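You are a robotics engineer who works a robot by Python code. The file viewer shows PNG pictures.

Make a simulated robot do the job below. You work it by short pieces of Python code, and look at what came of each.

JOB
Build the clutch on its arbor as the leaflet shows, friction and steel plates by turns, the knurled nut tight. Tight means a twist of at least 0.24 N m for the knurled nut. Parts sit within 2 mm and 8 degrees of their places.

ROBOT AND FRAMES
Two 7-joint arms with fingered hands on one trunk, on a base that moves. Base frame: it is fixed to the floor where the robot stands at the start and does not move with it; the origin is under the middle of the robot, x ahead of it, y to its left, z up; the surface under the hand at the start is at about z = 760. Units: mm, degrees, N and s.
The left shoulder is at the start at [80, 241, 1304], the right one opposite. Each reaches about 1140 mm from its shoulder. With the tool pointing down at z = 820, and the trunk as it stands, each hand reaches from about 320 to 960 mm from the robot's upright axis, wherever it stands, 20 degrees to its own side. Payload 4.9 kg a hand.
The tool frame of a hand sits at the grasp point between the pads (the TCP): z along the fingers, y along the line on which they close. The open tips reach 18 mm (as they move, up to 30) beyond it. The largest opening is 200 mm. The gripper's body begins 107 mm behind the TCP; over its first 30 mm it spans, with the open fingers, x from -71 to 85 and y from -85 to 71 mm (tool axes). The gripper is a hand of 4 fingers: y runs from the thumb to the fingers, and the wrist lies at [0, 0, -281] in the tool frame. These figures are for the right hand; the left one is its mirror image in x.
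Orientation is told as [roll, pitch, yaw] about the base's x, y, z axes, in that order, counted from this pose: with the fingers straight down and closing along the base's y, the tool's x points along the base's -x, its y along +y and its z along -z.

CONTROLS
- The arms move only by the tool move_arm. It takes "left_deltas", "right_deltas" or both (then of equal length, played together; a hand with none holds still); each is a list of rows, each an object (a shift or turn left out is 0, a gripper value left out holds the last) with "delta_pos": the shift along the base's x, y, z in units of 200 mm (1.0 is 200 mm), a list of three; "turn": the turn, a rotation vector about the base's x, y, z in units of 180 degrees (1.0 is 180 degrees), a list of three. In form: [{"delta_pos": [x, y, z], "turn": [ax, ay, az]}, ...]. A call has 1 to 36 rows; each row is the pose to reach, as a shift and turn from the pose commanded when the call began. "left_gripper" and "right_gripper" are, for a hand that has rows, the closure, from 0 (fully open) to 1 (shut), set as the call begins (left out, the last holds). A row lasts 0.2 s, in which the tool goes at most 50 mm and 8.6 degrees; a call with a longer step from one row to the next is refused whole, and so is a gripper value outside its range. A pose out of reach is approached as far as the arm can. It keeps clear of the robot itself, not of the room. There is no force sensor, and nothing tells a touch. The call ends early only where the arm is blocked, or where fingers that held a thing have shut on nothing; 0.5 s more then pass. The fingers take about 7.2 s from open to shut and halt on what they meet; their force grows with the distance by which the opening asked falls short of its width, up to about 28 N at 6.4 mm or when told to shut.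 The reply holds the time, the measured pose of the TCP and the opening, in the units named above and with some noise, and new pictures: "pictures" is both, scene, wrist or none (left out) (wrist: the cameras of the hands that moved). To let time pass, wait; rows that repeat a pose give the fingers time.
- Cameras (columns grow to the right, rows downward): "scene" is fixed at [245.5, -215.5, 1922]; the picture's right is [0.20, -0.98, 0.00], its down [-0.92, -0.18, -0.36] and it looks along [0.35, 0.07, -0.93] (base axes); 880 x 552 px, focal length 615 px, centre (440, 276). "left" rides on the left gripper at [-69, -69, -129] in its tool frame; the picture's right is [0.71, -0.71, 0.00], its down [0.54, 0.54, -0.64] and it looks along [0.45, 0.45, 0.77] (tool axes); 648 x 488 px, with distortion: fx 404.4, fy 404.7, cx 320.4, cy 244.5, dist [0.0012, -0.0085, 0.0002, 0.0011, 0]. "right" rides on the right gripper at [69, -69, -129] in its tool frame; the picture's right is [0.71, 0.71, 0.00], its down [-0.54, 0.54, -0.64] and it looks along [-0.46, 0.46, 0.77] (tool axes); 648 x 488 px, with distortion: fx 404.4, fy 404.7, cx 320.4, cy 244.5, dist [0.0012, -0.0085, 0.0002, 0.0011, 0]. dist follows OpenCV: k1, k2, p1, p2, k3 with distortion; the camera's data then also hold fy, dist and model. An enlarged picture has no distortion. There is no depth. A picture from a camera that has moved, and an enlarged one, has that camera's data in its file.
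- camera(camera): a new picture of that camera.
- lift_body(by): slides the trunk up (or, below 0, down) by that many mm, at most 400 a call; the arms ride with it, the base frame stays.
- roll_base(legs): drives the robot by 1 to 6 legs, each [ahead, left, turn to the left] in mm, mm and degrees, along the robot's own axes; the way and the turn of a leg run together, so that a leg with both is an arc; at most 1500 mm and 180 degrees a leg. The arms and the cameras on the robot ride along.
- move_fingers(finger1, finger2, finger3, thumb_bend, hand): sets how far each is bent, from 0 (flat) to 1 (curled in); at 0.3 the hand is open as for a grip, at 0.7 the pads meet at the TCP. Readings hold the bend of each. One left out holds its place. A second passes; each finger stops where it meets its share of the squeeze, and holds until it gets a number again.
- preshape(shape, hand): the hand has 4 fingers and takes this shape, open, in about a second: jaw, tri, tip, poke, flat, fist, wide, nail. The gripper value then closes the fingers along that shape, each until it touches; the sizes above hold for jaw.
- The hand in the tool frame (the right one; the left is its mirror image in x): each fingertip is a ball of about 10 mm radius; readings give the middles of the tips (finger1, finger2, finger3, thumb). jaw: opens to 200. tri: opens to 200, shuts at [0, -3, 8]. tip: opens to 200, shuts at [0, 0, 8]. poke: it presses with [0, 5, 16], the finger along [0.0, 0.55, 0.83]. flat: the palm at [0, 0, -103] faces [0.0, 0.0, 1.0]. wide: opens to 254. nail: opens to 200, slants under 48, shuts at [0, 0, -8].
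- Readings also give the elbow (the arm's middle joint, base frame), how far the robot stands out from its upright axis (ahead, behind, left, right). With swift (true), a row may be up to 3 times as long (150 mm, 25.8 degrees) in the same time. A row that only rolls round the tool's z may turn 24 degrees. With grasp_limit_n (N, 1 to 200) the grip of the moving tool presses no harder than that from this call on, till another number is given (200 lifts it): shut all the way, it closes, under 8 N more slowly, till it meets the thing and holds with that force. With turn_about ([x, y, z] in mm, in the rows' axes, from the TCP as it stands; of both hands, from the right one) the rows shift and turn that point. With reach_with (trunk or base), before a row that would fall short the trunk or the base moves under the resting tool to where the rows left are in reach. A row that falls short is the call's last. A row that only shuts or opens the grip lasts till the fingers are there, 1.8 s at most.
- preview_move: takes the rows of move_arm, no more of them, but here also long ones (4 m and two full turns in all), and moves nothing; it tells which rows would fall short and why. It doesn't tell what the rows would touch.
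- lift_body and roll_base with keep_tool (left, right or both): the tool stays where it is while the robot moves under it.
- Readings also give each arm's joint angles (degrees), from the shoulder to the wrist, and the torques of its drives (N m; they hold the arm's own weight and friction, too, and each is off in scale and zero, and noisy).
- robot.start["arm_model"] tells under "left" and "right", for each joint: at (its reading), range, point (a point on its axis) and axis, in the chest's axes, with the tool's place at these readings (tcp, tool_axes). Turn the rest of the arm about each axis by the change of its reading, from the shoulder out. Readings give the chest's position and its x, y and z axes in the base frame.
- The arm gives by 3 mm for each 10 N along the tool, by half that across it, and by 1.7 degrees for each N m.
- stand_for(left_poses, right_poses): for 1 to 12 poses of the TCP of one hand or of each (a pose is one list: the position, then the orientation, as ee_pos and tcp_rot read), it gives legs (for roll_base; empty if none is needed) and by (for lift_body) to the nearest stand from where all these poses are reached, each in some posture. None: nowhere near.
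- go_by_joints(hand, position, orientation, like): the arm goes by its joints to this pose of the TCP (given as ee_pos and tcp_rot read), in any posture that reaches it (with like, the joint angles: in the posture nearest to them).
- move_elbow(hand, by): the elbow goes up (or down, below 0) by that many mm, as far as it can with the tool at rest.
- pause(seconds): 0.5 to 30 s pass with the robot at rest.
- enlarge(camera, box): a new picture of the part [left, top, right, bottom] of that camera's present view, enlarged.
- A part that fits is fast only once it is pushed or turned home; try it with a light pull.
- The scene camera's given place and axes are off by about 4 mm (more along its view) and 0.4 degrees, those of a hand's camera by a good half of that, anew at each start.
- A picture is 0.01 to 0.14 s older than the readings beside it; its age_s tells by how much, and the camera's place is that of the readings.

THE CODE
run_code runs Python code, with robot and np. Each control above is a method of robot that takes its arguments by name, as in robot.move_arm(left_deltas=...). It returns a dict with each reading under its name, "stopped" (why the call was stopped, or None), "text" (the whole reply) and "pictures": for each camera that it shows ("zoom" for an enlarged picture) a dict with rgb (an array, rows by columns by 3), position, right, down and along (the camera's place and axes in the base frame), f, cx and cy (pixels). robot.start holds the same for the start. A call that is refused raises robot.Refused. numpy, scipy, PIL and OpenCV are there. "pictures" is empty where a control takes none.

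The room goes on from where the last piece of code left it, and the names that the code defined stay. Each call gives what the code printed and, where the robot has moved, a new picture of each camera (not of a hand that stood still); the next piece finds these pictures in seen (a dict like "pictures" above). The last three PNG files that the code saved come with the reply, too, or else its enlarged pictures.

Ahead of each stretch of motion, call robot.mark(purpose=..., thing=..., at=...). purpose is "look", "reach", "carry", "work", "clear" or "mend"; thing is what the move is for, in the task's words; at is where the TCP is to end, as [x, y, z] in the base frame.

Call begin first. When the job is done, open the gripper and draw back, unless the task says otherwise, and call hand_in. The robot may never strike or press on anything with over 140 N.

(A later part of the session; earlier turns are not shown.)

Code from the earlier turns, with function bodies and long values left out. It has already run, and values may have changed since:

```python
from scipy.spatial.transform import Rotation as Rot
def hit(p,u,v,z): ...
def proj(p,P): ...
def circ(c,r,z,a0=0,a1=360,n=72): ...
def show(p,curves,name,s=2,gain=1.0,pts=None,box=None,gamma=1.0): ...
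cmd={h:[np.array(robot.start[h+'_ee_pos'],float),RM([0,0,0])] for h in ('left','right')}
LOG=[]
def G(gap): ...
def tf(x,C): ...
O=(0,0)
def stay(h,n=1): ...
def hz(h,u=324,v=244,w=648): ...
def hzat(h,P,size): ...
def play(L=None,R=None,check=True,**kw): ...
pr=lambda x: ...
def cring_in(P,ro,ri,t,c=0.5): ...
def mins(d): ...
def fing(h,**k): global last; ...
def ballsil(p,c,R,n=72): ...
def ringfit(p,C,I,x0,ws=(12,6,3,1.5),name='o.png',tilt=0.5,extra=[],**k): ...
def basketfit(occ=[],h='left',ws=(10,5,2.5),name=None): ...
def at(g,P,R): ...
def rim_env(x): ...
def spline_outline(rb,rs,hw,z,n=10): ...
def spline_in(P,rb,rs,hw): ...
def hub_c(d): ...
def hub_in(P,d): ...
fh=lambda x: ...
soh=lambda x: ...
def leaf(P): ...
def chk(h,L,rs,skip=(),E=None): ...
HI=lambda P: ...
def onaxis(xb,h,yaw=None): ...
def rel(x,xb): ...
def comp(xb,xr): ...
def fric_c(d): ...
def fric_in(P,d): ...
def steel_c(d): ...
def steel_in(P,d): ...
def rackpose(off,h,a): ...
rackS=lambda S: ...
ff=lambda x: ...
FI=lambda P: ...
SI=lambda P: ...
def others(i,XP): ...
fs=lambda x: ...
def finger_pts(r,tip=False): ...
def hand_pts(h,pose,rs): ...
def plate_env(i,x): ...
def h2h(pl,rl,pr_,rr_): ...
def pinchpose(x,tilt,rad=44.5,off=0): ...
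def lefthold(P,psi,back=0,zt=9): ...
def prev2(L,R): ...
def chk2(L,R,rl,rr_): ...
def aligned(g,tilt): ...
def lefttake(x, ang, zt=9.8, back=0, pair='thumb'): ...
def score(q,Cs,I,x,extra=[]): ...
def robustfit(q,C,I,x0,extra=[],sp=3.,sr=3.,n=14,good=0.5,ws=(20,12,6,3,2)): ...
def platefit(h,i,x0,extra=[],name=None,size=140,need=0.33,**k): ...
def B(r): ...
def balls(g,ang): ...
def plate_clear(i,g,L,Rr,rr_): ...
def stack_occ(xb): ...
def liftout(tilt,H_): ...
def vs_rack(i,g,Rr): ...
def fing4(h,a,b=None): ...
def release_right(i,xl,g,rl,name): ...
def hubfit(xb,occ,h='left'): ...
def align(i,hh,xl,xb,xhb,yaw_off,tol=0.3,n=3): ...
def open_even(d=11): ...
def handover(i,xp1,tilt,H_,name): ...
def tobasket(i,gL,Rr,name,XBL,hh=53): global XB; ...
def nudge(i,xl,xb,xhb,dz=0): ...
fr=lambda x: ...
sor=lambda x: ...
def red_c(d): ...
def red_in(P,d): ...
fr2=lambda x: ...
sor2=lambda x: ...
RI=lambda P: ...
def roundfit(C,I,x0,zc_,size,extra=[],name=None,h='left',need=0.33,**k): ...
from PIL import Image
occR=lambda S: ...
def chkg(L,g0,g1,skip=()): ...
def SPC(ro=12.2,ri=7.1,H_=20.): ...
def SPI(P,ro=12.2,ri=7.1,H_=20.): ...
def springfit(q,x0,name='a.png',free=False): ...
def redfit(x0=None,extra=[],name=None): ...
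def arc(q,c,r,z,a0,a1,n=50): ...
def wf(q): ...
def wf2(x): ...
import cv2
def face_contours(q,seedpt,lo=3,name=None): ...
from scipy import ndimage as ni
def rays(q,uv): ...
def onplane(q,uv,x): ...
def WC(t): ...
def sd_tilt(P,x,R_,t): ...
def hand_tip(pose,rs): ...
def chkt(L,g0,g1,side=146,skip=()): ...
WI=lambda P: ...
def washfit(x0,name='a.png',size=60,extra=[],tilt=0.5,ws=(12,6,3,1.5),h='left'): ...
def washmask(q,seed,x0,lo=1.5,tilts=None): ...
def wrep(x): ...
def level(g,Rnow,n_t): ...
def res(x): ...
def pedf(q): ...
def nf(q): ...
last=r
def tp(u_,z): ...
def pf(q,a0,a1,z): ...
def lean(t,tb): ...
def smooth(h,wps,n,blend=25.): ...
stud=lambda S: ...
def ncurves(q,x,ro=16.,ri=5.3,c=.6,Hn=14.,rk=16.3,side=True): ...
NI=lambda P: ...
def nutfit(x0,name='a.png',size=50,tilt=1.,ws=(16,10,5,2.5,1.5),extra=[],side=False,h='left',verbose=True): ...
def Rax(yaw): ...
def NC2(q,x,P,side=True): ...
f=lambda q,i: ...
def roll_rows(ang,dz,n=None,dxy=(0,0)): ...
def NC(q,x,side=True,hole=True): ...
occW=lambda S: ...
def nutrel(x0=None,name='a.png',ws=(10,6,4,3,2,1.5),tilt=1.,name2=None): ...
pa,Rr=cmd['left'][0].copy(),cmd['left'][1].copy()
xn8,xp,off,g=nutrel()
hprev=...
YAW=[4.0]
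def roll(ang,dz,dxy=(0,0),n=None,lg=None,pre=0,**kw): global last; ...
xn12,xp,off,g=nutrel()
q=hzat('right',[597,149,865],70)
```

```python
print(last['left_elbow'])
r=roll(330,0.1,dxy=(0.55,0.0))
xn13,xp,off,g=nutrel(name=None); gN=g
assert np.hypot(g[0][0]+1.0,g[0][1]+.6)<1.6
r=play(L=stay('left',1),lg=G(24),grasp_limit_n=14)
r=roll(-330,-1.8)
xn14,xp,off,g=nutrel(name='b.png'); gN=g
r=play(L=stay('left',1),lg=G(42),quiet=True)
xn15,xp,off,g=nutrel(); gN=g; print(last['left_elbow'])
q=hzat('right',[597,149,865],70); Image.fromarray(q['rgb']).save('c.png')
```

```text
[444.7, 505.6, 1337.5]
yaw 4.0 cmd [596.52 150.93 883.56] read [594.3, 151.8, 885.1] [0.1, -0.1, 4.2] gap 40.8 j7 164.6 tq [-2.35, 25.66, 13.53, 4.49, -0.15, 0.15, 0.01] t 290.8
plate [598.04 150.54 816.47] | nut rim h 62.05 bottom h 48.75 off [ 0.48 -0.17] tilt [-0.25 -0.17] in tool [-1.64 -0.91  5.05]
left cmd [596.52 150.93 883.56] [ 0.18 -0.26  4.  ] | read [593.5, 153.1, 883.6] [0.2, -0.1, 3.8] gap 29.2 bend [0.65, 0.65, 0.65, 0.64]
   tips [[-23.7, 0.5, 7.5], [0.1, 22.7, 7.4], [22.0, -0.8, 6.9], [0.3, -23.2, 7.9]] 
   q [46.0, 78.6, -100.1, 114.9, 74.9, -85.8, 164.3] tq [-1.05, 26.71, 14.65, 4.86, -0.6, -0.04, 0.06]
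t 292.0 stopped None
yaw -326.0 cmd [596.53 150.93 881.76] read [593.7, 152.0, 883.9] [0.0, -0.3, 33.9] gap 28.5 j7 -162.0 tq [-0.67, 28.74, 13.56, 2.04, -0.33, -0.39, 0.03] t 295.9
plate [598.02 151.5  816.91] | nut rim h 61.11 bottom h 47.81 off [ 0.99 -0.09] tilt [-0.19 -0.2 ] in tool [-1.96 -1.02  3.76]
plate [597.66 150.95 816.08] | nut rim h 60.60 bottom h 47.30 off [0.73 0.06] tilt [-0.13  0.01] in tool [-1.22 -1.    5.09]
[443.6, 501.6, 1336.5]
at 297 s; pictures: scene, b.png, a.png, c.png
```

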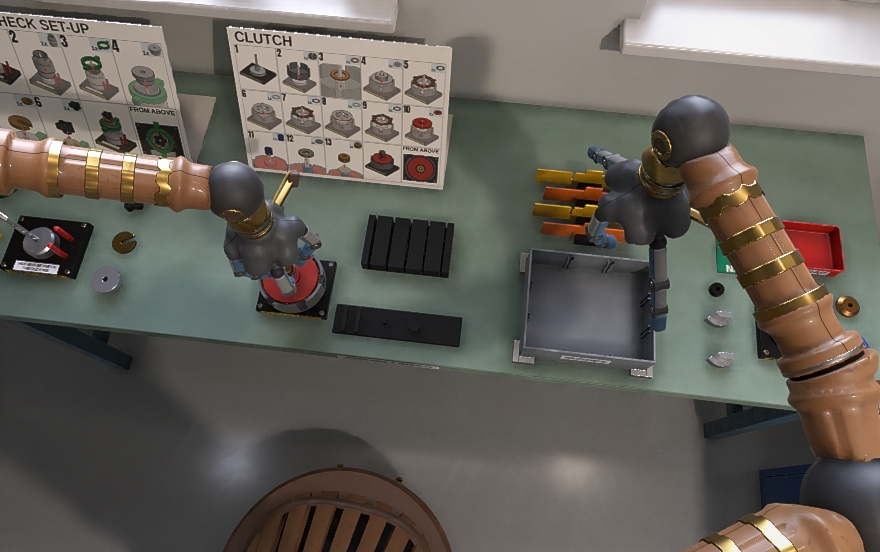

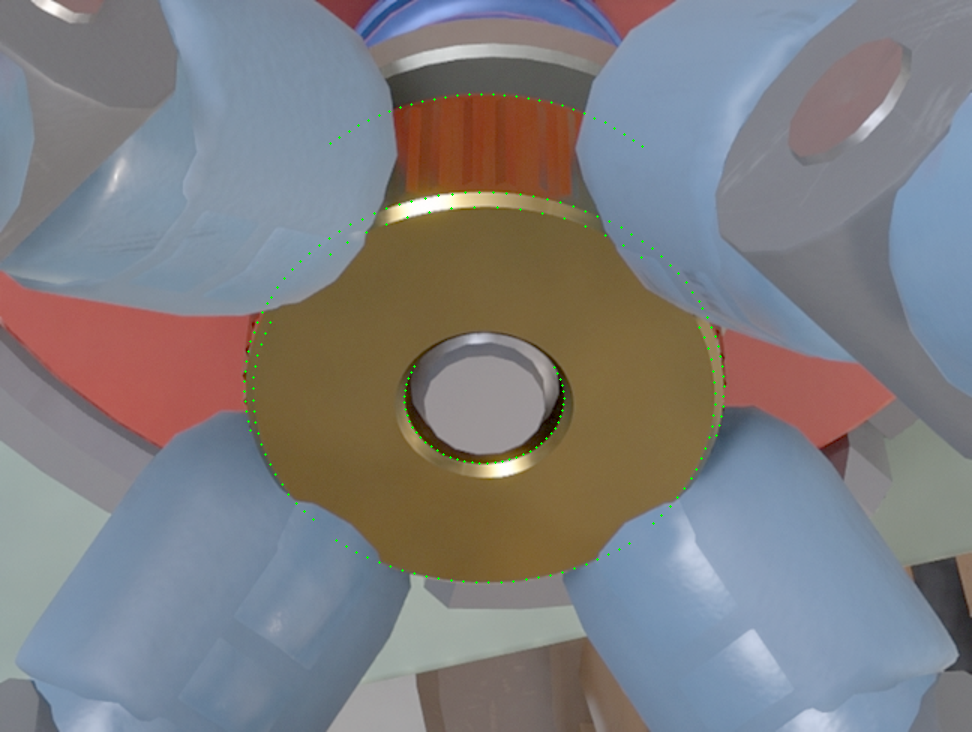

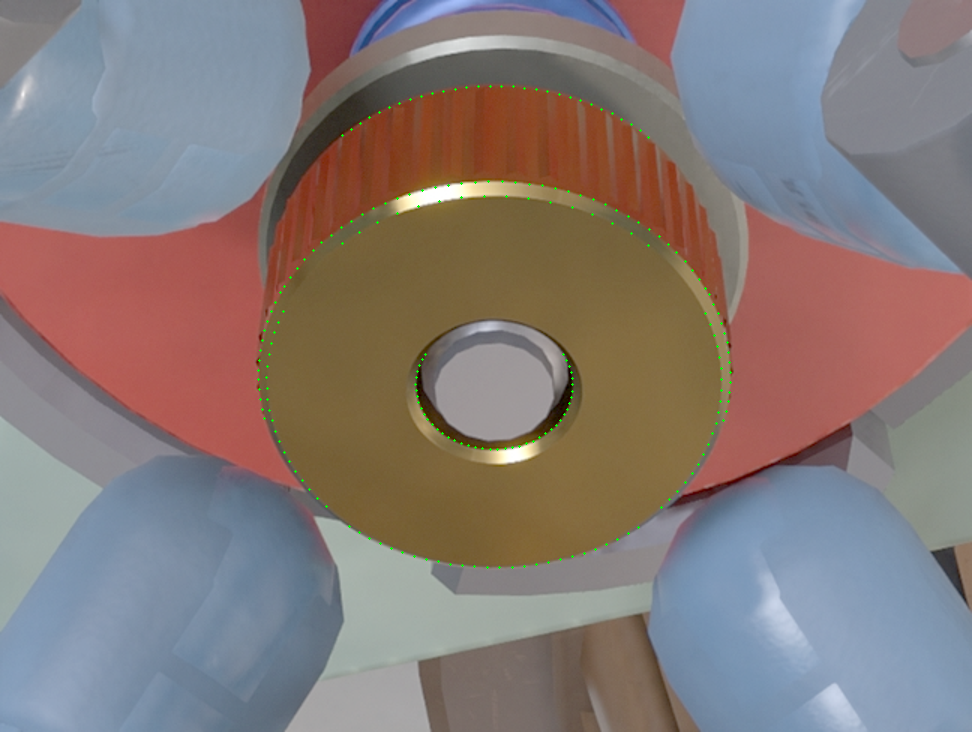

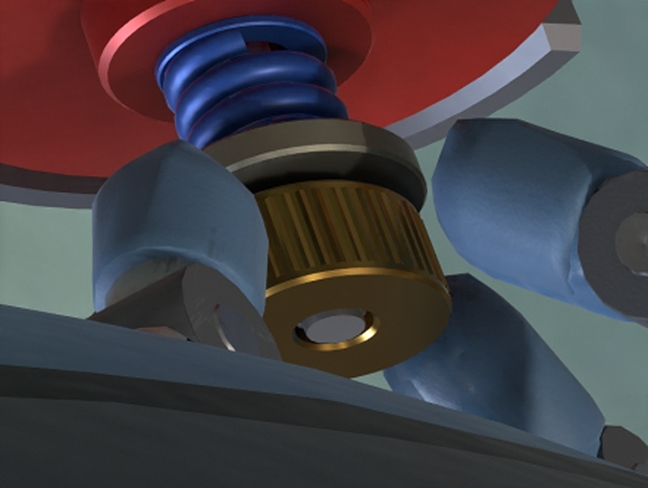

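```python
r=roll(330,0.3,dxy=(0.1,0.0))
xn16,xp,off,g=nutrel(name=None); gN=g
assert np.hypot(g[0][0]+1.0,g[0][1]+.6)<1.6
r=play(L=stay('left',1),lg=G(24),quiet=True)
r=roll(-330,-1.4)
r=play(L=stay('left',1),lg=G(42),quiet=True)
xn17,xp,off,g=nutrel(); gN=g
q=hzat('right',[597,149,865],70); Image.fromarray(q['rgb']).save('c.png')
```

```text
yaw 4.0 cmd [596.63 150.93 882.06] read [595.0, 152.8, 883.9] [0.1, -0.5, 4.3] gap 41.3 j7 165.1 tq [-2.68, 26.62, 12.85, 5.07, -0.22, 0.09, 0.04] t 301.0
plate [597.41 151.12 816.44] | nut rim h 60.39 bottom h 47.09 off [ 0.73 -0.13] tilt [-0.18  0.22] in tool [-1.21 -0.26  5.24]
yaw -326.0 cmd [596.64 150.94 880.66] read [594.2, 154.2, 882.2] [-0.2, -0.4, 34.0] gap 30.3 j7 -161.8 tq [-2.83, 29.08, 15.12, 2.49, 0.02, 0.0, 0.03] t 306.5
plate [598.05 150.98 815.93] | nut rim h 59.16 bottom h 45.86 off [0.77 0.08] tilt [-0.14  0.03] in tool [-1.51 -1.15  5.58]
at 309 s; pictures: scene, a.png, c.png
```

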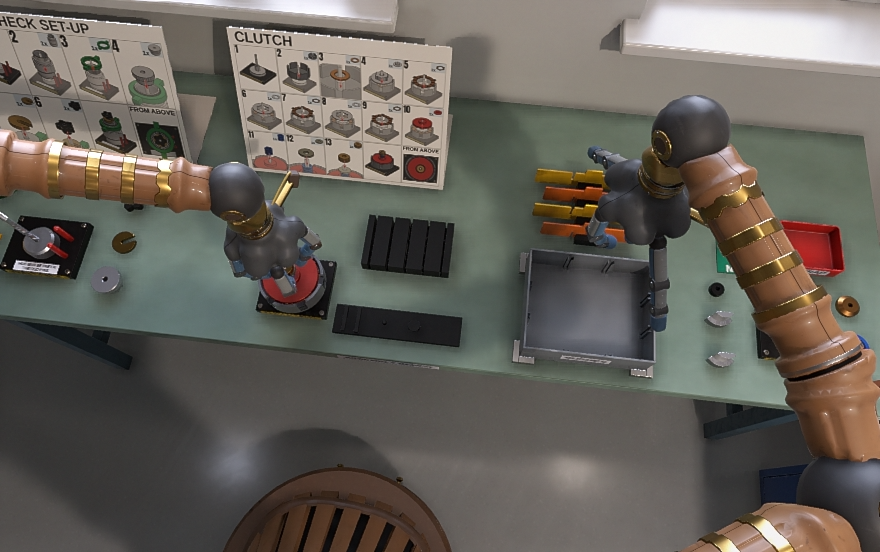

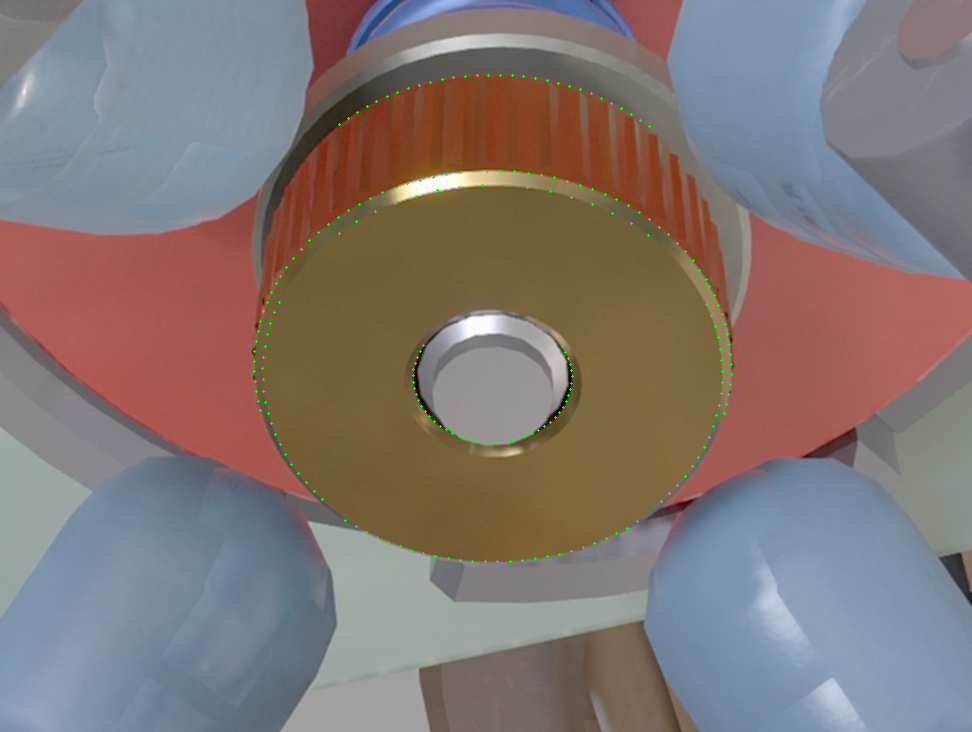

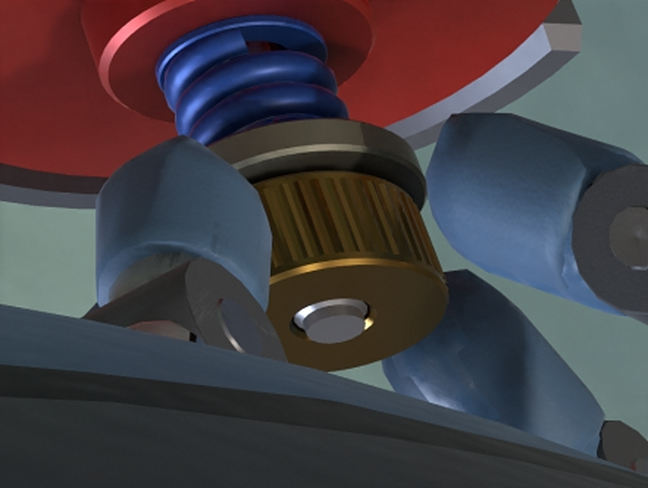

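```python
r=roll(330,0.0,dxy=(0.1,0.0))
xn18,xp,off,g=nutrel(name=None); gN=g
assert np.hypot(g[0][0]+1.0,g[0][1]+.6)<1.6
r=play(L=stay('left',1),lg=G(24),quiet=True)
r=roll(-240,-1.0)
if abs(r['left_joint torques'][6]-0.05)<0.1:
    r=roll(-90,-0.38)
xn19,xp,off,g=nutrel(); gN=g
q=hzat('right',[597,149,865],70); Image.fromarray(q['rgb']).save('c.png')
def tq7(n=12):
    T=np.array([robot.camera(camera='left')['left_joint torques'] for _ in range(n)]); return T.mean(0),T.std(0)
try: print(tq7(8))
except Exception as e: print('no torque in camera reply',e)
```

```text
yaw 4.0 cmd [596.74 150.94 880.66] read [594.9, 153.4, 881.8] [0.1, -0.2, 4.2] gap 41.6 j7 164.5 tq [-2.34, 26.17, 13.79, 5.12, -0.11, 0.06, -0.04] t 312.4
plate [597.62 150.23 816.8 ] | nut rim h 59.25 bottom h 45.95 off [ 0.52 -0.23] tilt [-0.17 -0.16] in tool [-1.04 -1.23  4.61]
yaw -236.0 cmd [596.74 150.94 879.66] read [595.0, 153.5, 879.4] [-0.5, -0.1, 123.8] gap 30.7 j7 -72.3 tq [-1.84, 29.17, 15.27, 2.33, -0.35, -0.34, 0.05] t 317.1
yaw -326.0 cmd [596.74 150.94 879.28] read [595.3, 153.7, 879.0] [0.2, -0.3, 33.9] gap 30.9 j7 -162.0 tq [-1.77, 28.88, 15.16, 2.46, -0.14, 0.01, 0.0] t 318.7
plate [597.66 150.69 817.57] | nut rim h 58.31 bottom h 45.01 off [0.9  0.09] tilt [-0.13 -0.31] in tool [-1.07 -1.19  3.41]
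no torque in camera reply 'left_joint torques'
at 319 s; pictures: scene, left, a.png, c.png
```

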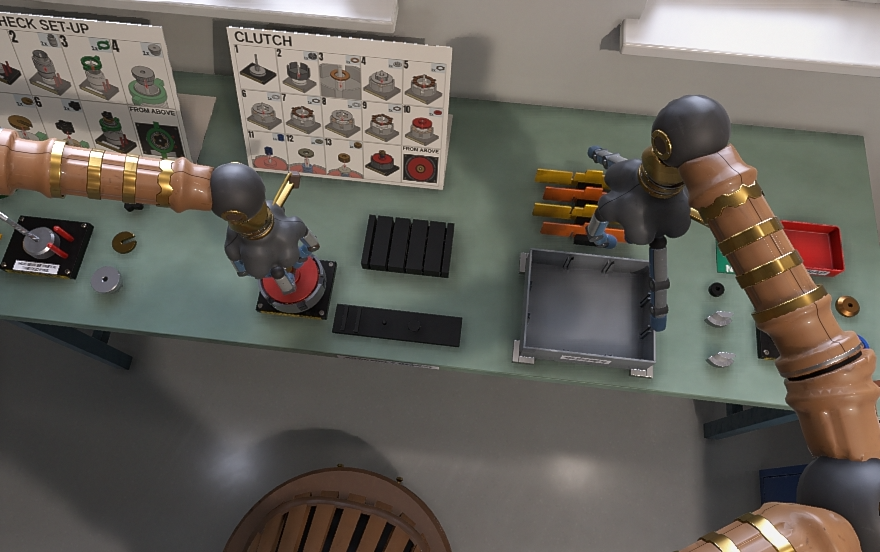

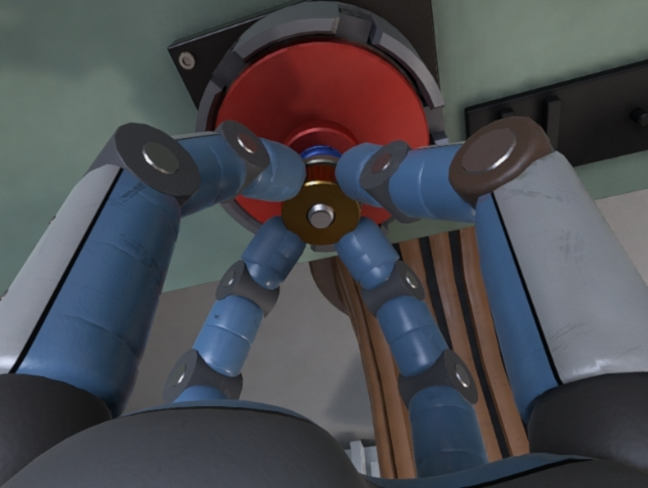

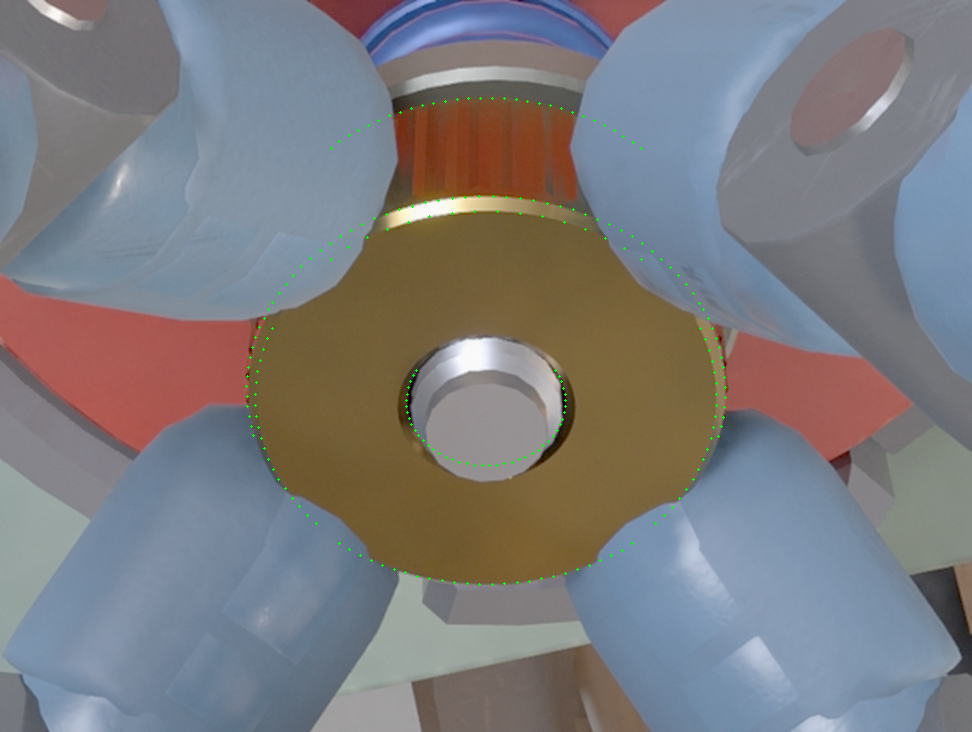

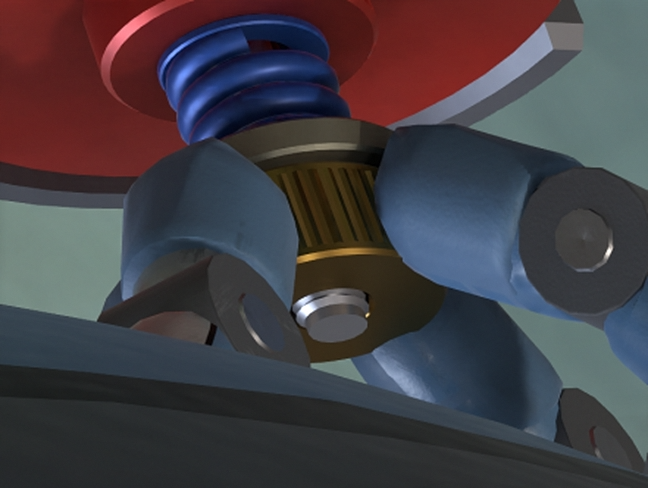

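```python
r=play(L=stay('left',1),lg=G(42),quiet=True)
xn20,xp,off,g=nutrel(name=None); gN=g
r=roll(330,0.7)
xn21,xp,off,g=nutrel(name='b.png'); gN=g
assert np.hypot(g[0][0]+1.0,g[0][1]+.6)<1.6
r=play(L=[(cmd['left'][0]+[0,0,-0.8],cmd['left'][1])],lg=G(22),grasp_limit_n=20)
steps=[-60]+[-23]*11
for a in steps:
    r=roll(a,a/360*1.5,n=(None if abs(a)>24 else 1))
    if abs(r['left_joint torques'][6]-0.05)>0.12: break
xn22,xp,off,g=nutrel(); gN=g
q=hzat('right',[597,149,865],70); Image.fromarray(q['rgb']).save('c.png')
```

```text
plate [598.22 150.77 816.14] | nut rim h 60.35 bottom h 47.05 off [ 1.75 -0.13] tilt [-0.59 -4.14] in tool [-2.16 -2.09  2.8 ]
yaw 4.0 cmd [596.74 150.94 879.98] read [594.5, 152.6, 882.2] [0.1, -0.2, 4.3] gap 42.0 j7 164.7 tq [-1.49, 26.14, 13.19, 4.95, -0.19, 0.05, 0.07] t 324.4
plate [597.82 150.69 816.32] | nut rim h 60.01 bottom h 46.71 off [ 1.21 -0.74] tilt [-2.85 -2.82] in tool [-1.92 -1.34  3.66]
left cmd [596.74 150.94 879.18] [ 0.18 -0.26  4.  ] | read [595.8, 152.3, 880.0] [0.2, -0.3, 4.0] gap 28.7 bend [0.65, 0.65, 0.66, 0.64]
   tips [[-22.1, -0.2, 7.0], [0.1, 23.1, 7.3], [22.2, -0.3, 6.7], [0.6, -22.3, 7.1]] 
   q [46.0, 78.1, -100.3, 114.8, 74.2, -85.8, 164.5] tq [-1.53, 25.33, 13.51, 5.44, 0.06, -0.11, 0.04]
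t 325.6 stopped None
yaw -56.0 cmd [596.74 150.94 878.93] read [595.6, 152.3, 879.7] [0.1, -0.3, -56.4] gap 28.6 j7 105.2 tq [-1.67, 28.23, 15.47, 3.67, -0.76, 0.03, 0.06] t 326.7
yaw -79.0 cmd [596.74 150.94 878.84] read [595.5, 152.4, 879.6] [-0.1, -0.1, -79.2] gap 28.6 j7 82.6 tq [-1.89, 28.17, 15.64, 2.99, -0.63, 0.02, 0.07] t 327.2
yaw -102.0 cmd [596.74 150.94 878.74] read [595.4, 152.7, 879.6] [0.1, 0.0, -102.3] gap 28.6 j7 60.0 tq [-1.77, 28.84, 15.48, 3.54, -0.68, -0.02, 0.04] t 327.9
yaw -125.0 cmd [596.74 150.94 878.65] read [594.6, 152.3, 880.3] [0.1, 0.1, -124.9] gap 28.6 j7 37.7 tq [-1.28, 29.21, 15.03, 2.84, -0.99, 0.02, 0.03] t 328.6
yaw -148.0 cmd [596.74 150.94 878.55] read [594.5, 152.5, 880.5] [-0.4, 0.0, -147.9] gap 28.0 j7 14.9 tq [-3.38, 28.2, 15.42, 3.48, -0.25, 0.41, -0.09] t 329.4
plate [596.68 150.12 816.89] | nut rim h 60.18 bottom h 46.88 off [-3.64  1.06] tilt [0.44 9.66] in tool [-3.36 -2.12  1.47]
at 329 s; pictures: scene, left, b.png, a.png, c.png
```

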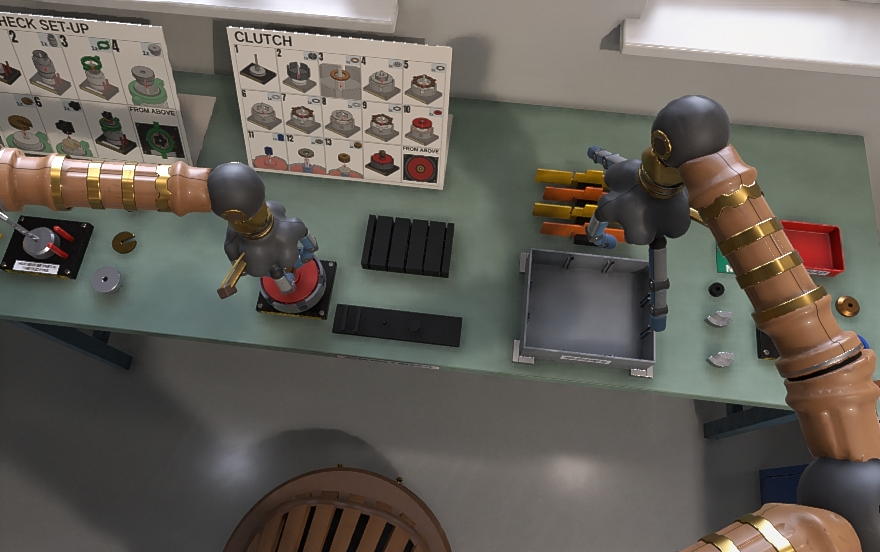

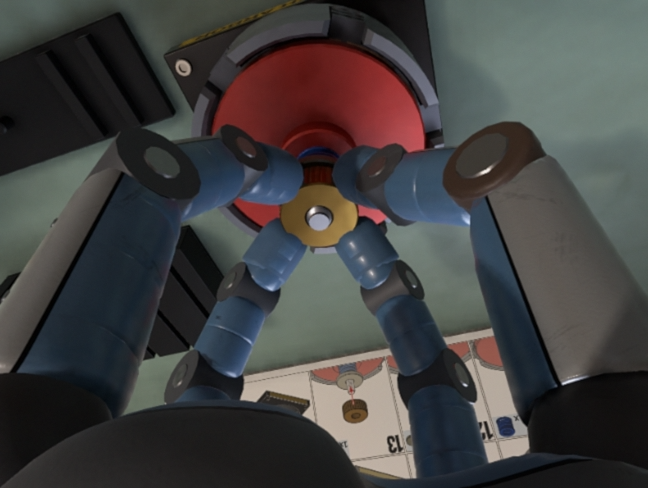

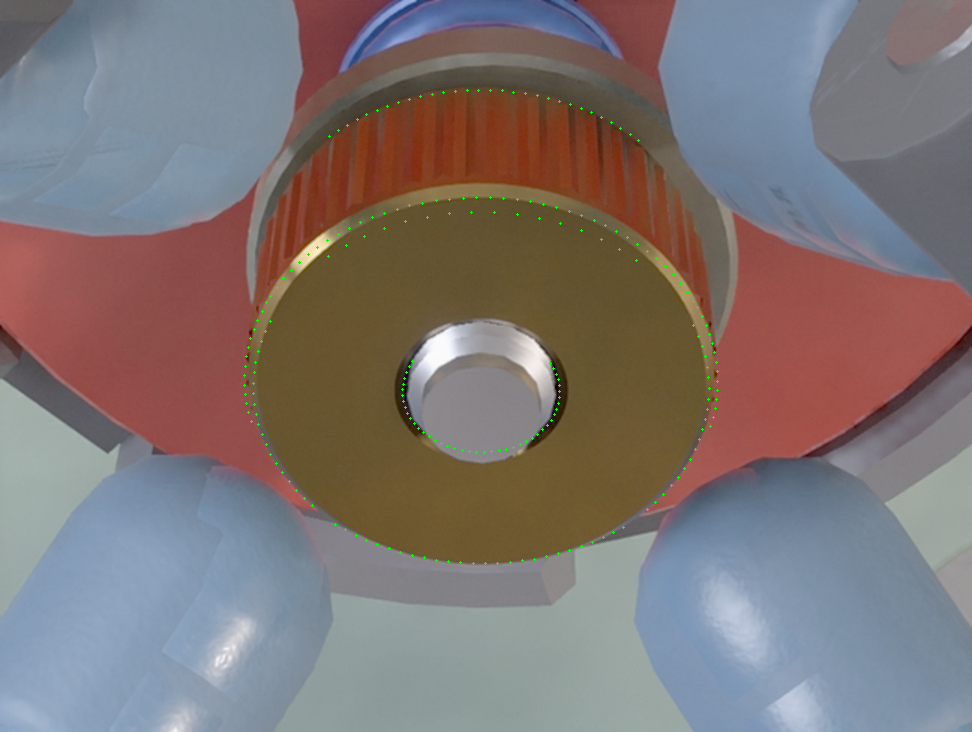

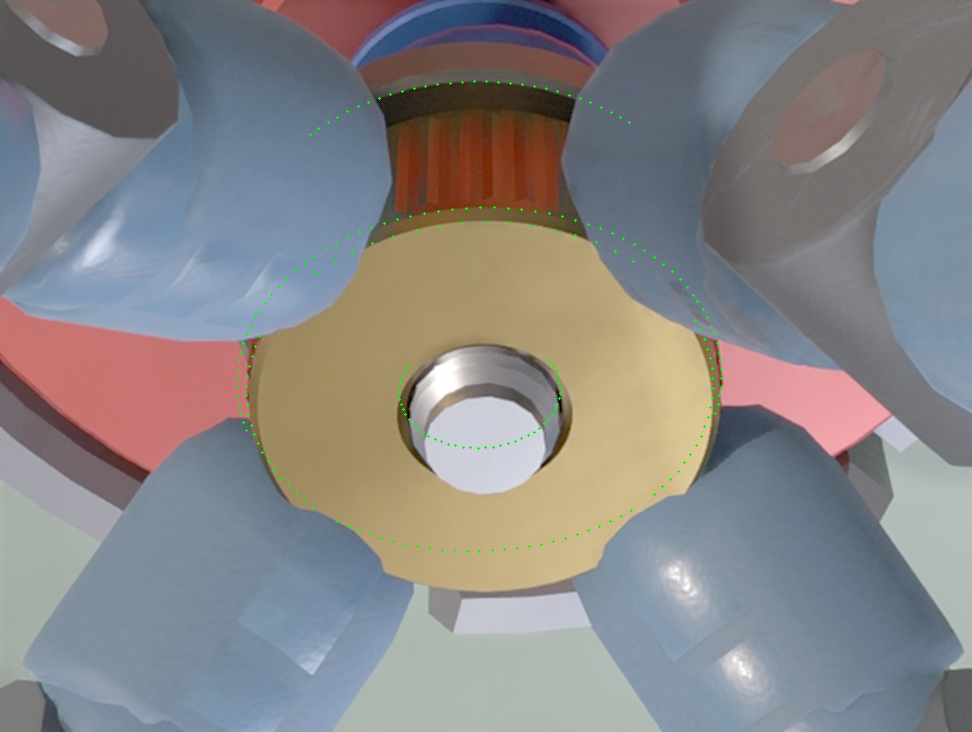

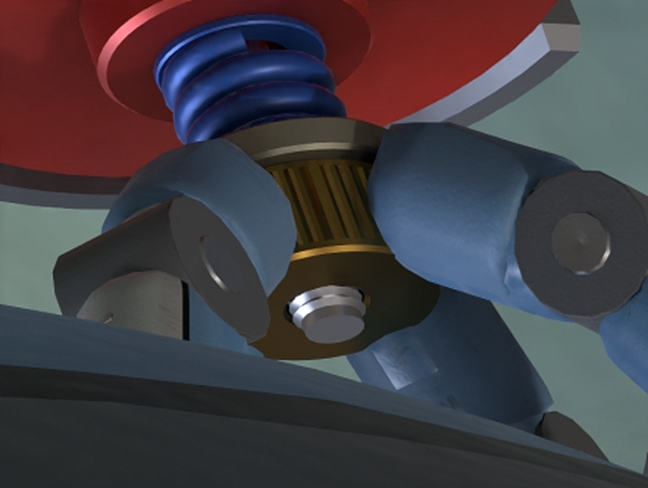

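```python
z7=np.array([l[1]['left_joint torques'][6] for l in LOG[-60:] if 'left_joint torques' in l[1]]); print('zero',z7.mean().round(3),z7.std().round(3)); Z7=z7.mean()
ims=[hzat('right',[597,149,868],45)['rgb']]; T7=[]
for k in range(8):
    r=roll(-10,-0.03,n=1); T7.append(Z7-r['left_joint torques'][6]); ims.append(hzat('right',[597,149,868],45)['rgb'])
    if T7[-1]>0.42 or (len(T7)>2 and T7[-1]<max(T7[:-2])+0.02): break
print(np.round(T7,2)); print(r['left_fingertips'])
Image.fromarray(np.hstack([cv2.resize(i,(432,325),interpolation=cv2.INTER_AREA) for i in ims[-4:]])).save('c.png')
q=hzat('left',[596.5,150,870],60); show(q,[],'a.png',gamma=.5,s=1.5)
```

```text
zero 0.046 0.036
yaw -158.0 cmd [596.74 150.94 878.52] read [594.7, 152.7, 880.3] [-0.1, 0.3, -157.8] gap 28.0 j7 5.3 tq [-3.89, 27.11, 15.0, 2.25, -1.1, 0.59, -0.16] t 330.1
yaw -168.0 cmd [596.74 150.94 878.49] read [594.8, 152.7, 880.2] [-0.5, -0.1, -167.6] gap 28.0 j7 -4.5 tq [-4.1, 27.04, 14.39, 3.45, -0.48, 0.46, -0.16] t 330.7
yaw -178.0 cmd [596.74 150.94 878.46] read [594.2, 153.3, 879.1] [-0.2, -0.1, -177.7] gap 28.0 j7 -14.7 tq [-3.8, 27.3, 15.16, 3.89, -0.34, 0.59, -0.14] t 331.3
[0.21 0.21 0.19]
[[-21.6, 1.0, 7.5], [1.1, 22.6, 7.1], [22.2, -0.3, 6.7], [0.3, -21.1, 7.1]]
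at 331 s; pictures: scene, left, c.png, a.png
```

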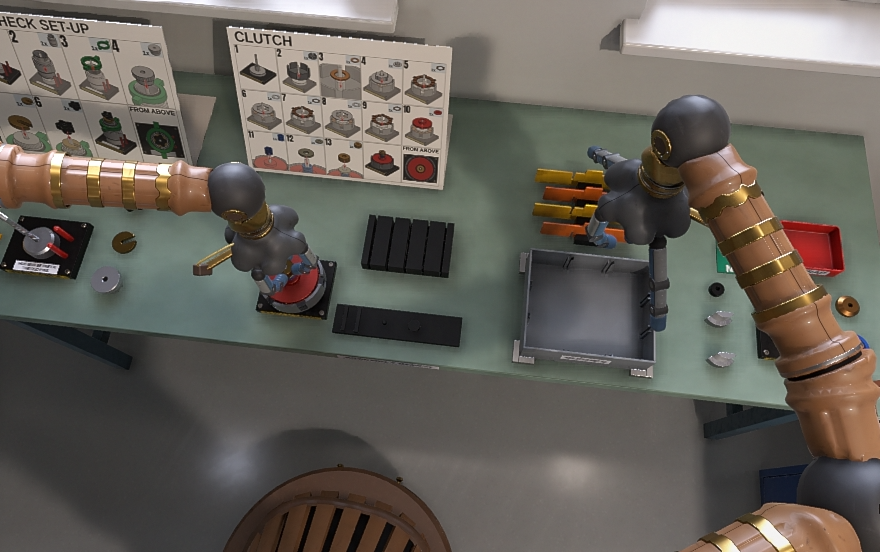

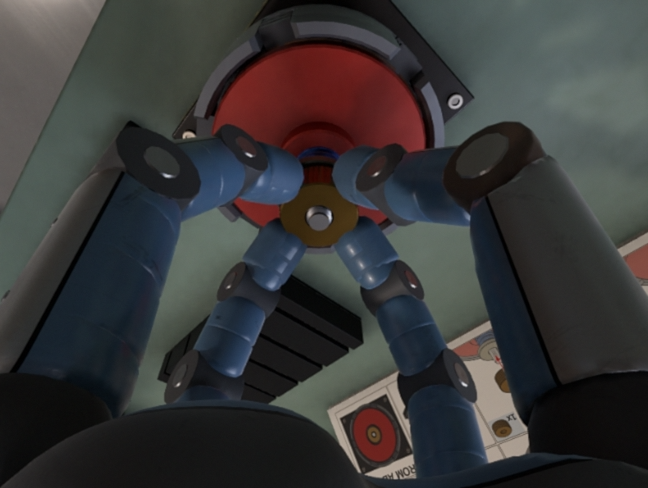

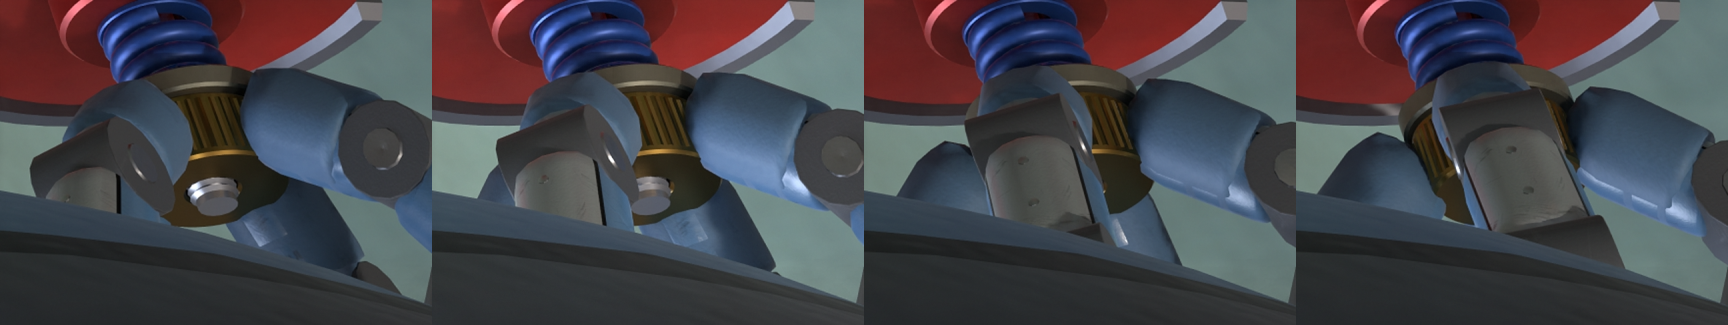

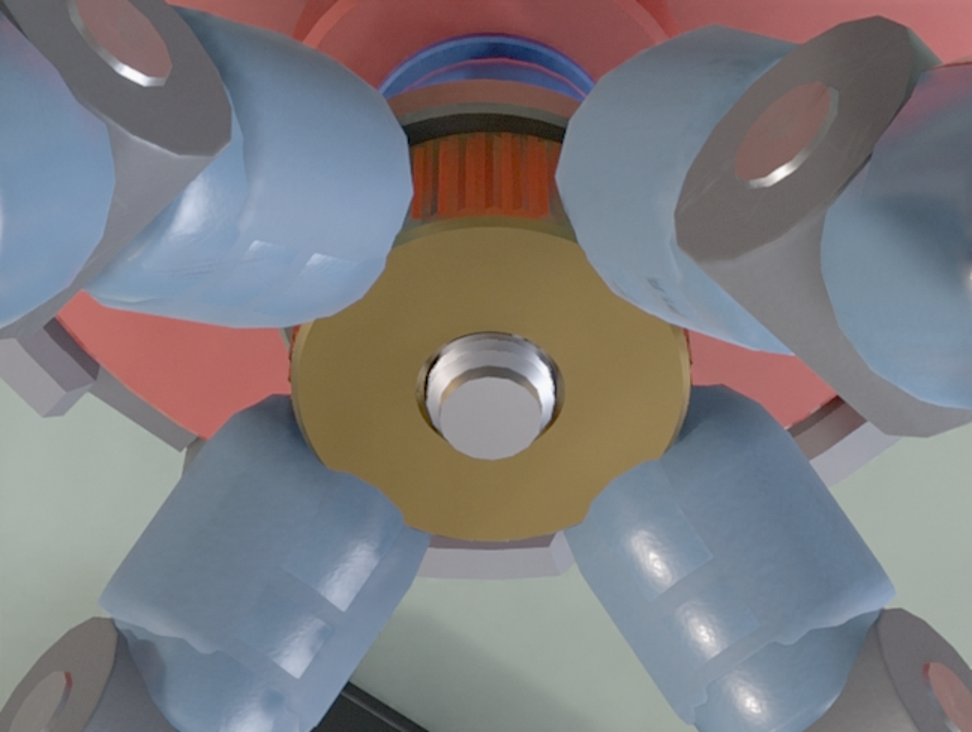

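```python
qq=hzat('right',[597,149,868],45)
for k in ('position','along','right','down'): qq[k]=np.array(qq[k],float)
crop=[ (255*(i[110:270,230:420]/255.)**.5).astype(np.uint8) for i in ims]
Image.fromarray(np.vstack([np.hstack([cv2.resize(c,None,fx=3.5,fy=3.5,interpolation=cv2.INTER_CUBIC) for c in crop[j:j+2]]) for j in (0,2)])).save('a.png')
ref=cv2.cvtColor(ims[0][0:100,100:600],cv2.COLOR_RGB2GRAY).astype(np.float32)
for i in ims: print(cv2.phaseCorrelate(ref,cv2.cvtColor(i[0:100,100:600],cv2.COLOR_RGB2GRAY).astype(np.float32)))
for l in LOG[-12:]: print(l[1]['time_s'],l[1]['left_finger_gap'],l[1]['left_bend'])
print(last['text'])
```

```text
((-2.842170943040401e-14, 0.0), 1.0000000000500924)
((0.4613796538865813, -1.0542309166679047), 1.0058448489379883)
((1.1860975322813943, -1.0178042372074145), 0.9432859436035156)
((1.718731064665235, -1.1264852308534685), 1.0697222527313233)
279.8 33.1 [0.66, 0.66, 0.65, 0.63]
280.3 33.1 [0.66, 0.66, 0.65, 0.63]
280.8 33.2 [0.66, 0.65, 0.65, 0.63]
281.2 34.2 [0.66, 0.65, 0.65, 0.63]
287.0 42.3 [0.63, 0.63, 0.62, 0.61]
292.0 29.2 [0.65, 0.65, 0.65, 0.64]
297.2 41.4 [0.62, 0.62, 0.62, 0.62]
302.7 30.3 [0.65, 0.65, 0.65, 0.64]
308.6 41.6 [0.62, 0.62, 0.62, 0.62]
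314.2 30.4 [0.65, 0.66, 0.65, 0.64]
320.7 42.0 [0.62, 0.62, 0.62, 0.61]
325.6 28.7 [0.65, 0.65, 0.66, 0.64]
time_s: 331.3
left_ee_pos: [594.2, 153.3, 879.1]
left_tcp_rot: [-0.2, -0.1, -177.7]
left_finger_gap: 28.0
left_shape: jaw
left_bend: [0.66, 0.65, 0.65, 0.65]
left_fingertips: [[-21.6, 1.0, 7.5], [1.1, 22.6, 7.1], [22.2, -0.3, 6.7], [0.3, -21.1, 7.1]]
left_joint angles: [42.6, 90.5, -109.4, 114.5, 81.9, -72.3, -14.7]
left_joint torques: [-3.8, 27.3, 15.16, 3.89, -0.34, 0.59, -0.14]
left_elbow: [434.5, 512.9, 1295.6]
right_ee_pos: [686.1, -406.9, 1057.9]
right_tcp_rot: [-0.1, 0.0, 24.9]
right_finger_gap: 13.0
right_shape: tip
right_bend: [0.0, 0.67, 0.0, 0.67]
right_fingertips: [[146.1, -1.1, -13.0], [-0.3, 17.8, 7.8], [-146.1, -0.6, -13.1], [-0.3, -16.2, 7.6]]
right_joint angles: [61.8, 86.4, -81.8, 98.7, -92.7, 98.5, 101.5]
right_joint torques: [0.14, 38.03, 19.47, -0.73, 0.56, 0.04, 0.52]
right_elbow: [328.4, -613.4, 1280.7]
left joints allow a turn about the tool's z of: [150.0, -190.0]
trunk travel left (down, up): [-322.0, 518.0]
robot x, y, heading: [0.5, 0.4, -0.1]
stands out: [836.0, 300.0, 597.0, 699.0]
chest position: [7.0, -1.1, 1303.7]
chest axes: [[1.0, 0.0, -0.0049], [0.0, 1.0, 0.0006], [0.0049, -0.0006, 1.0]]
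at 331 s; pictures: a.png
```

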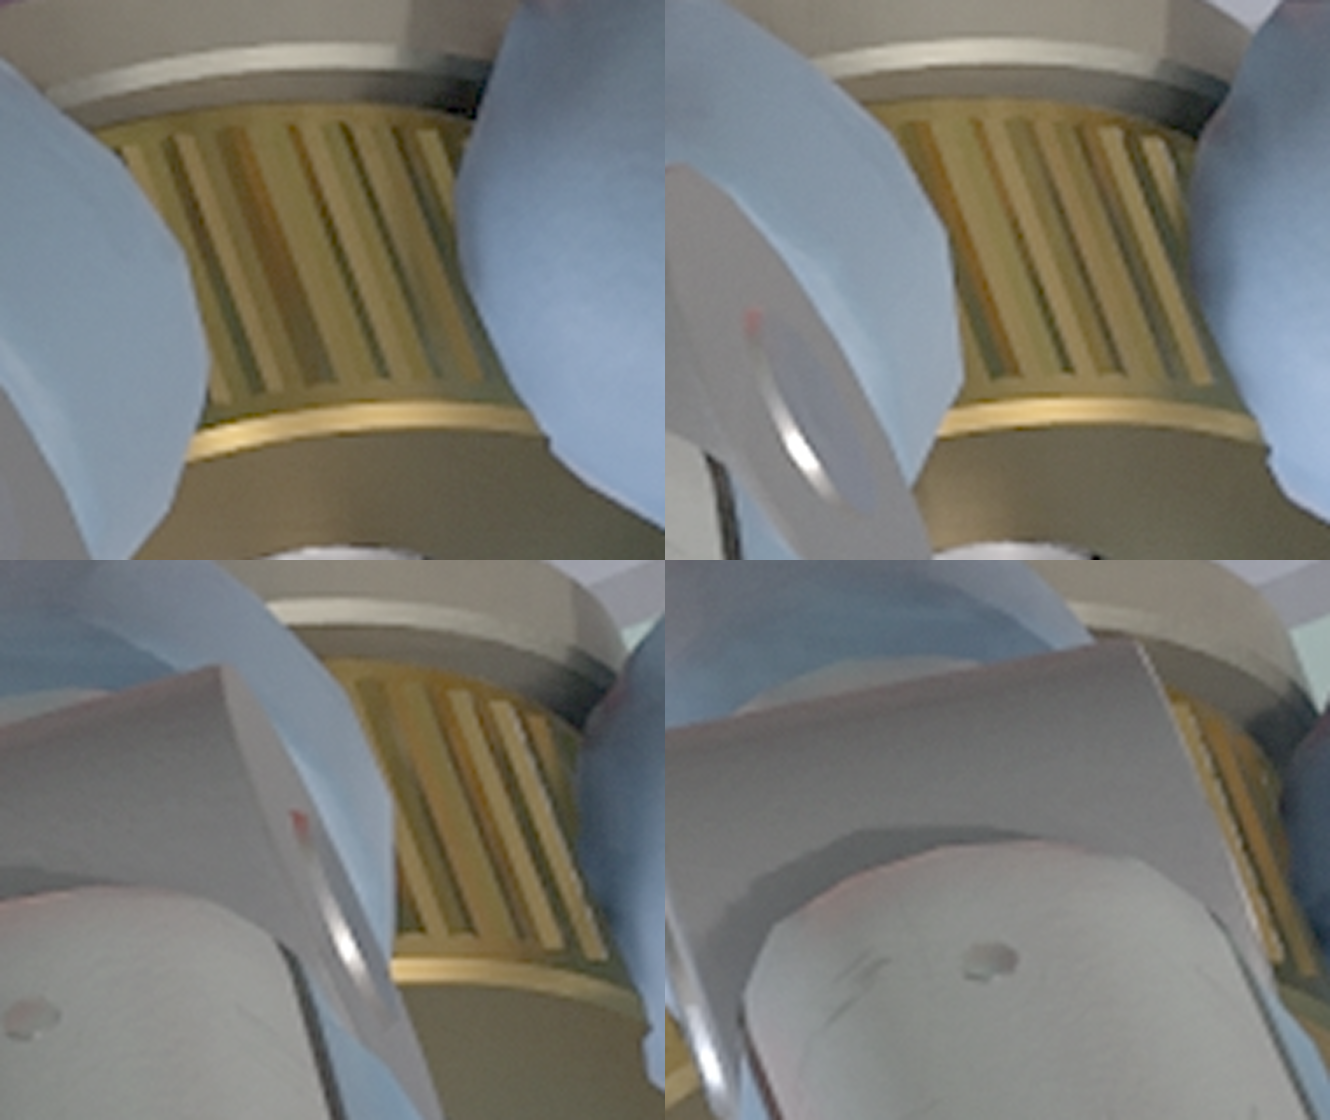

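```python
def unwrap(q,rgb,x,a0,a1,z0=-10,z1=-2.5,r_=16.15):
    A=np.radians(np.arange(a0,a1,0.25)); Z=np.linspace(z0,z1,16)
    P=np.stack([np.outer(np.ones(16),r_*np.cos(A)),np.outer(np.ones(16),r_*np.sin(A)),np.outer(Z,np.ones(len(A)))],-1).reshape(-1,3)
    uv=proj(q,tf(np.r_[x[:5],0],P)); return np.stack([ni.map_coordinates(rgb[...,k].astype(float),[uv[:,1],uv[:,0]],order=1) for k in range(3)],-1).reshape(16,len(A),3)
q0=dict(qq); q0['rgb']=ims[0]
for k in list(q0): 
    if k.startswith('_g'): del q0[k]
top=hit(q0,335,322,877.5); print(top)
xq=np.r_[top[0],top[1],877.5-3.7,0,0,0]
show(q0,[tf(xq,circ(O,16,0)),tf(xq,circ(O,4,3.7)),tf(xq,circ(O,16,-12.7)),tf(xq,circ(O,18,-13.9))],'b.png',gamma=.5,s=1.5)
sh=[(0,0),(.46,-1.05),(1.19,-1.02),(1.72,-1.13)]; U=[]
for im,(a,b) in zip(ims,sh):
    im2=cv2.warpAffine(im,np.float32([[1,0,-a],[0,1,-b]]),(648,488)); U.append(unwrap(q0,im2,xq,-150,-10))
Image.fromarray((255*(np.clip(np.vstack(U),0,255)/255)**.45).astype(np.uint8)).resize((1400,400),Image.BICUBIC).save('a.png')
```

```text
[598.75 152.89 877.5 ]
at 331 s; pictures: b.png, a.png
```

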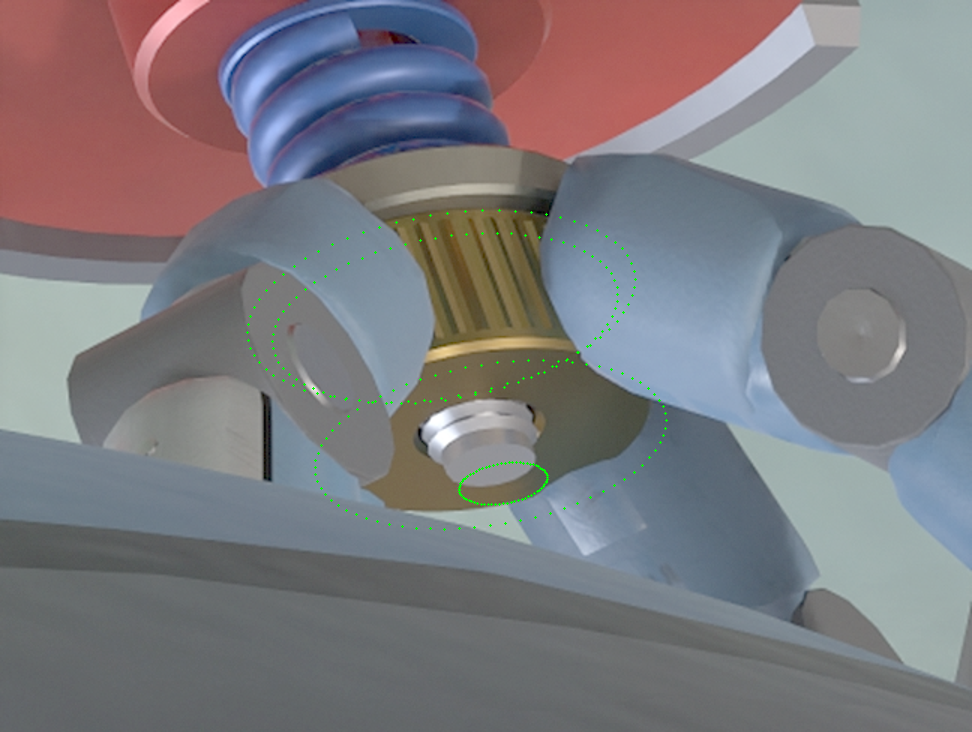

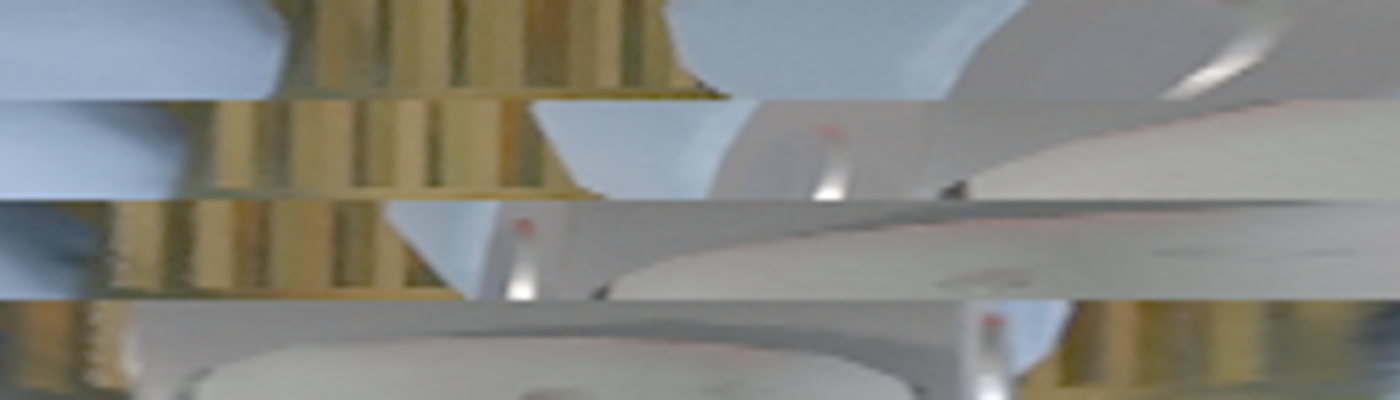

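```python
def knurl():
    q=hz('left',319,178,60); g=q['rgb'].astype(float); return g
K=[knurl()]; T7=[]
for k in range(7):
    r=roll(-18.5,-0.06,n=1); T7.append(Z7-r['left_joint torques'][6]); K.append(knurl())
    if T7[-1]>0.42 or k==2: break
print(np.round(T7,2)); print(r['left_fingertips'])
Image.fromarray(np.vstack([(255*(g[90:330]/255)**.5).astype(np.uint8) for g in K])).save('a.png')
q=hzat('right',[597,149,860],70); Image.fromarray(q['rgb']).save('c.png')
```

```text
yaw -196.5 cmd [596.74 150.94 878.4 ] read [594.5, 153.5, 878.9] [-0.1, -0.2, 163.9] gap 28.5 j7 -32.9 tq [-3.94, 27.72, 15.7, 3.15, -0.52, 0.65, -0.26] t 331.9
yaw -215.0 cmd [596.74 150.94 878.34] read [594.6, 154.0, 879.9] [0.0, -0.3, 145.8] gap 28.4 j7 -51.0 tq [-4.2, 27.61, 15.26, 3.97, -0.22, 0.45, -0.3] t 332.6
yaw -233.5 cmd [596.74 150.94 878.28] read [594.8, 153.8, 880.0] [-0.3, 0.0, 127.4] gap 28.4 j7 -68.8 tq [-5.11, 27.47, 15.33, 5.17, 0.2, 0.5, -0.45] t 333.3
[0.31 0.35 0.5 ]
[[-22.4, 3.6, 6.8], [3.3, 23.0, 6.2], [24.1, -0.6, 7.4], [0.3, -21.1, 7.1]]
at 333 s; pictures: scene, left, a.png, c.png
```

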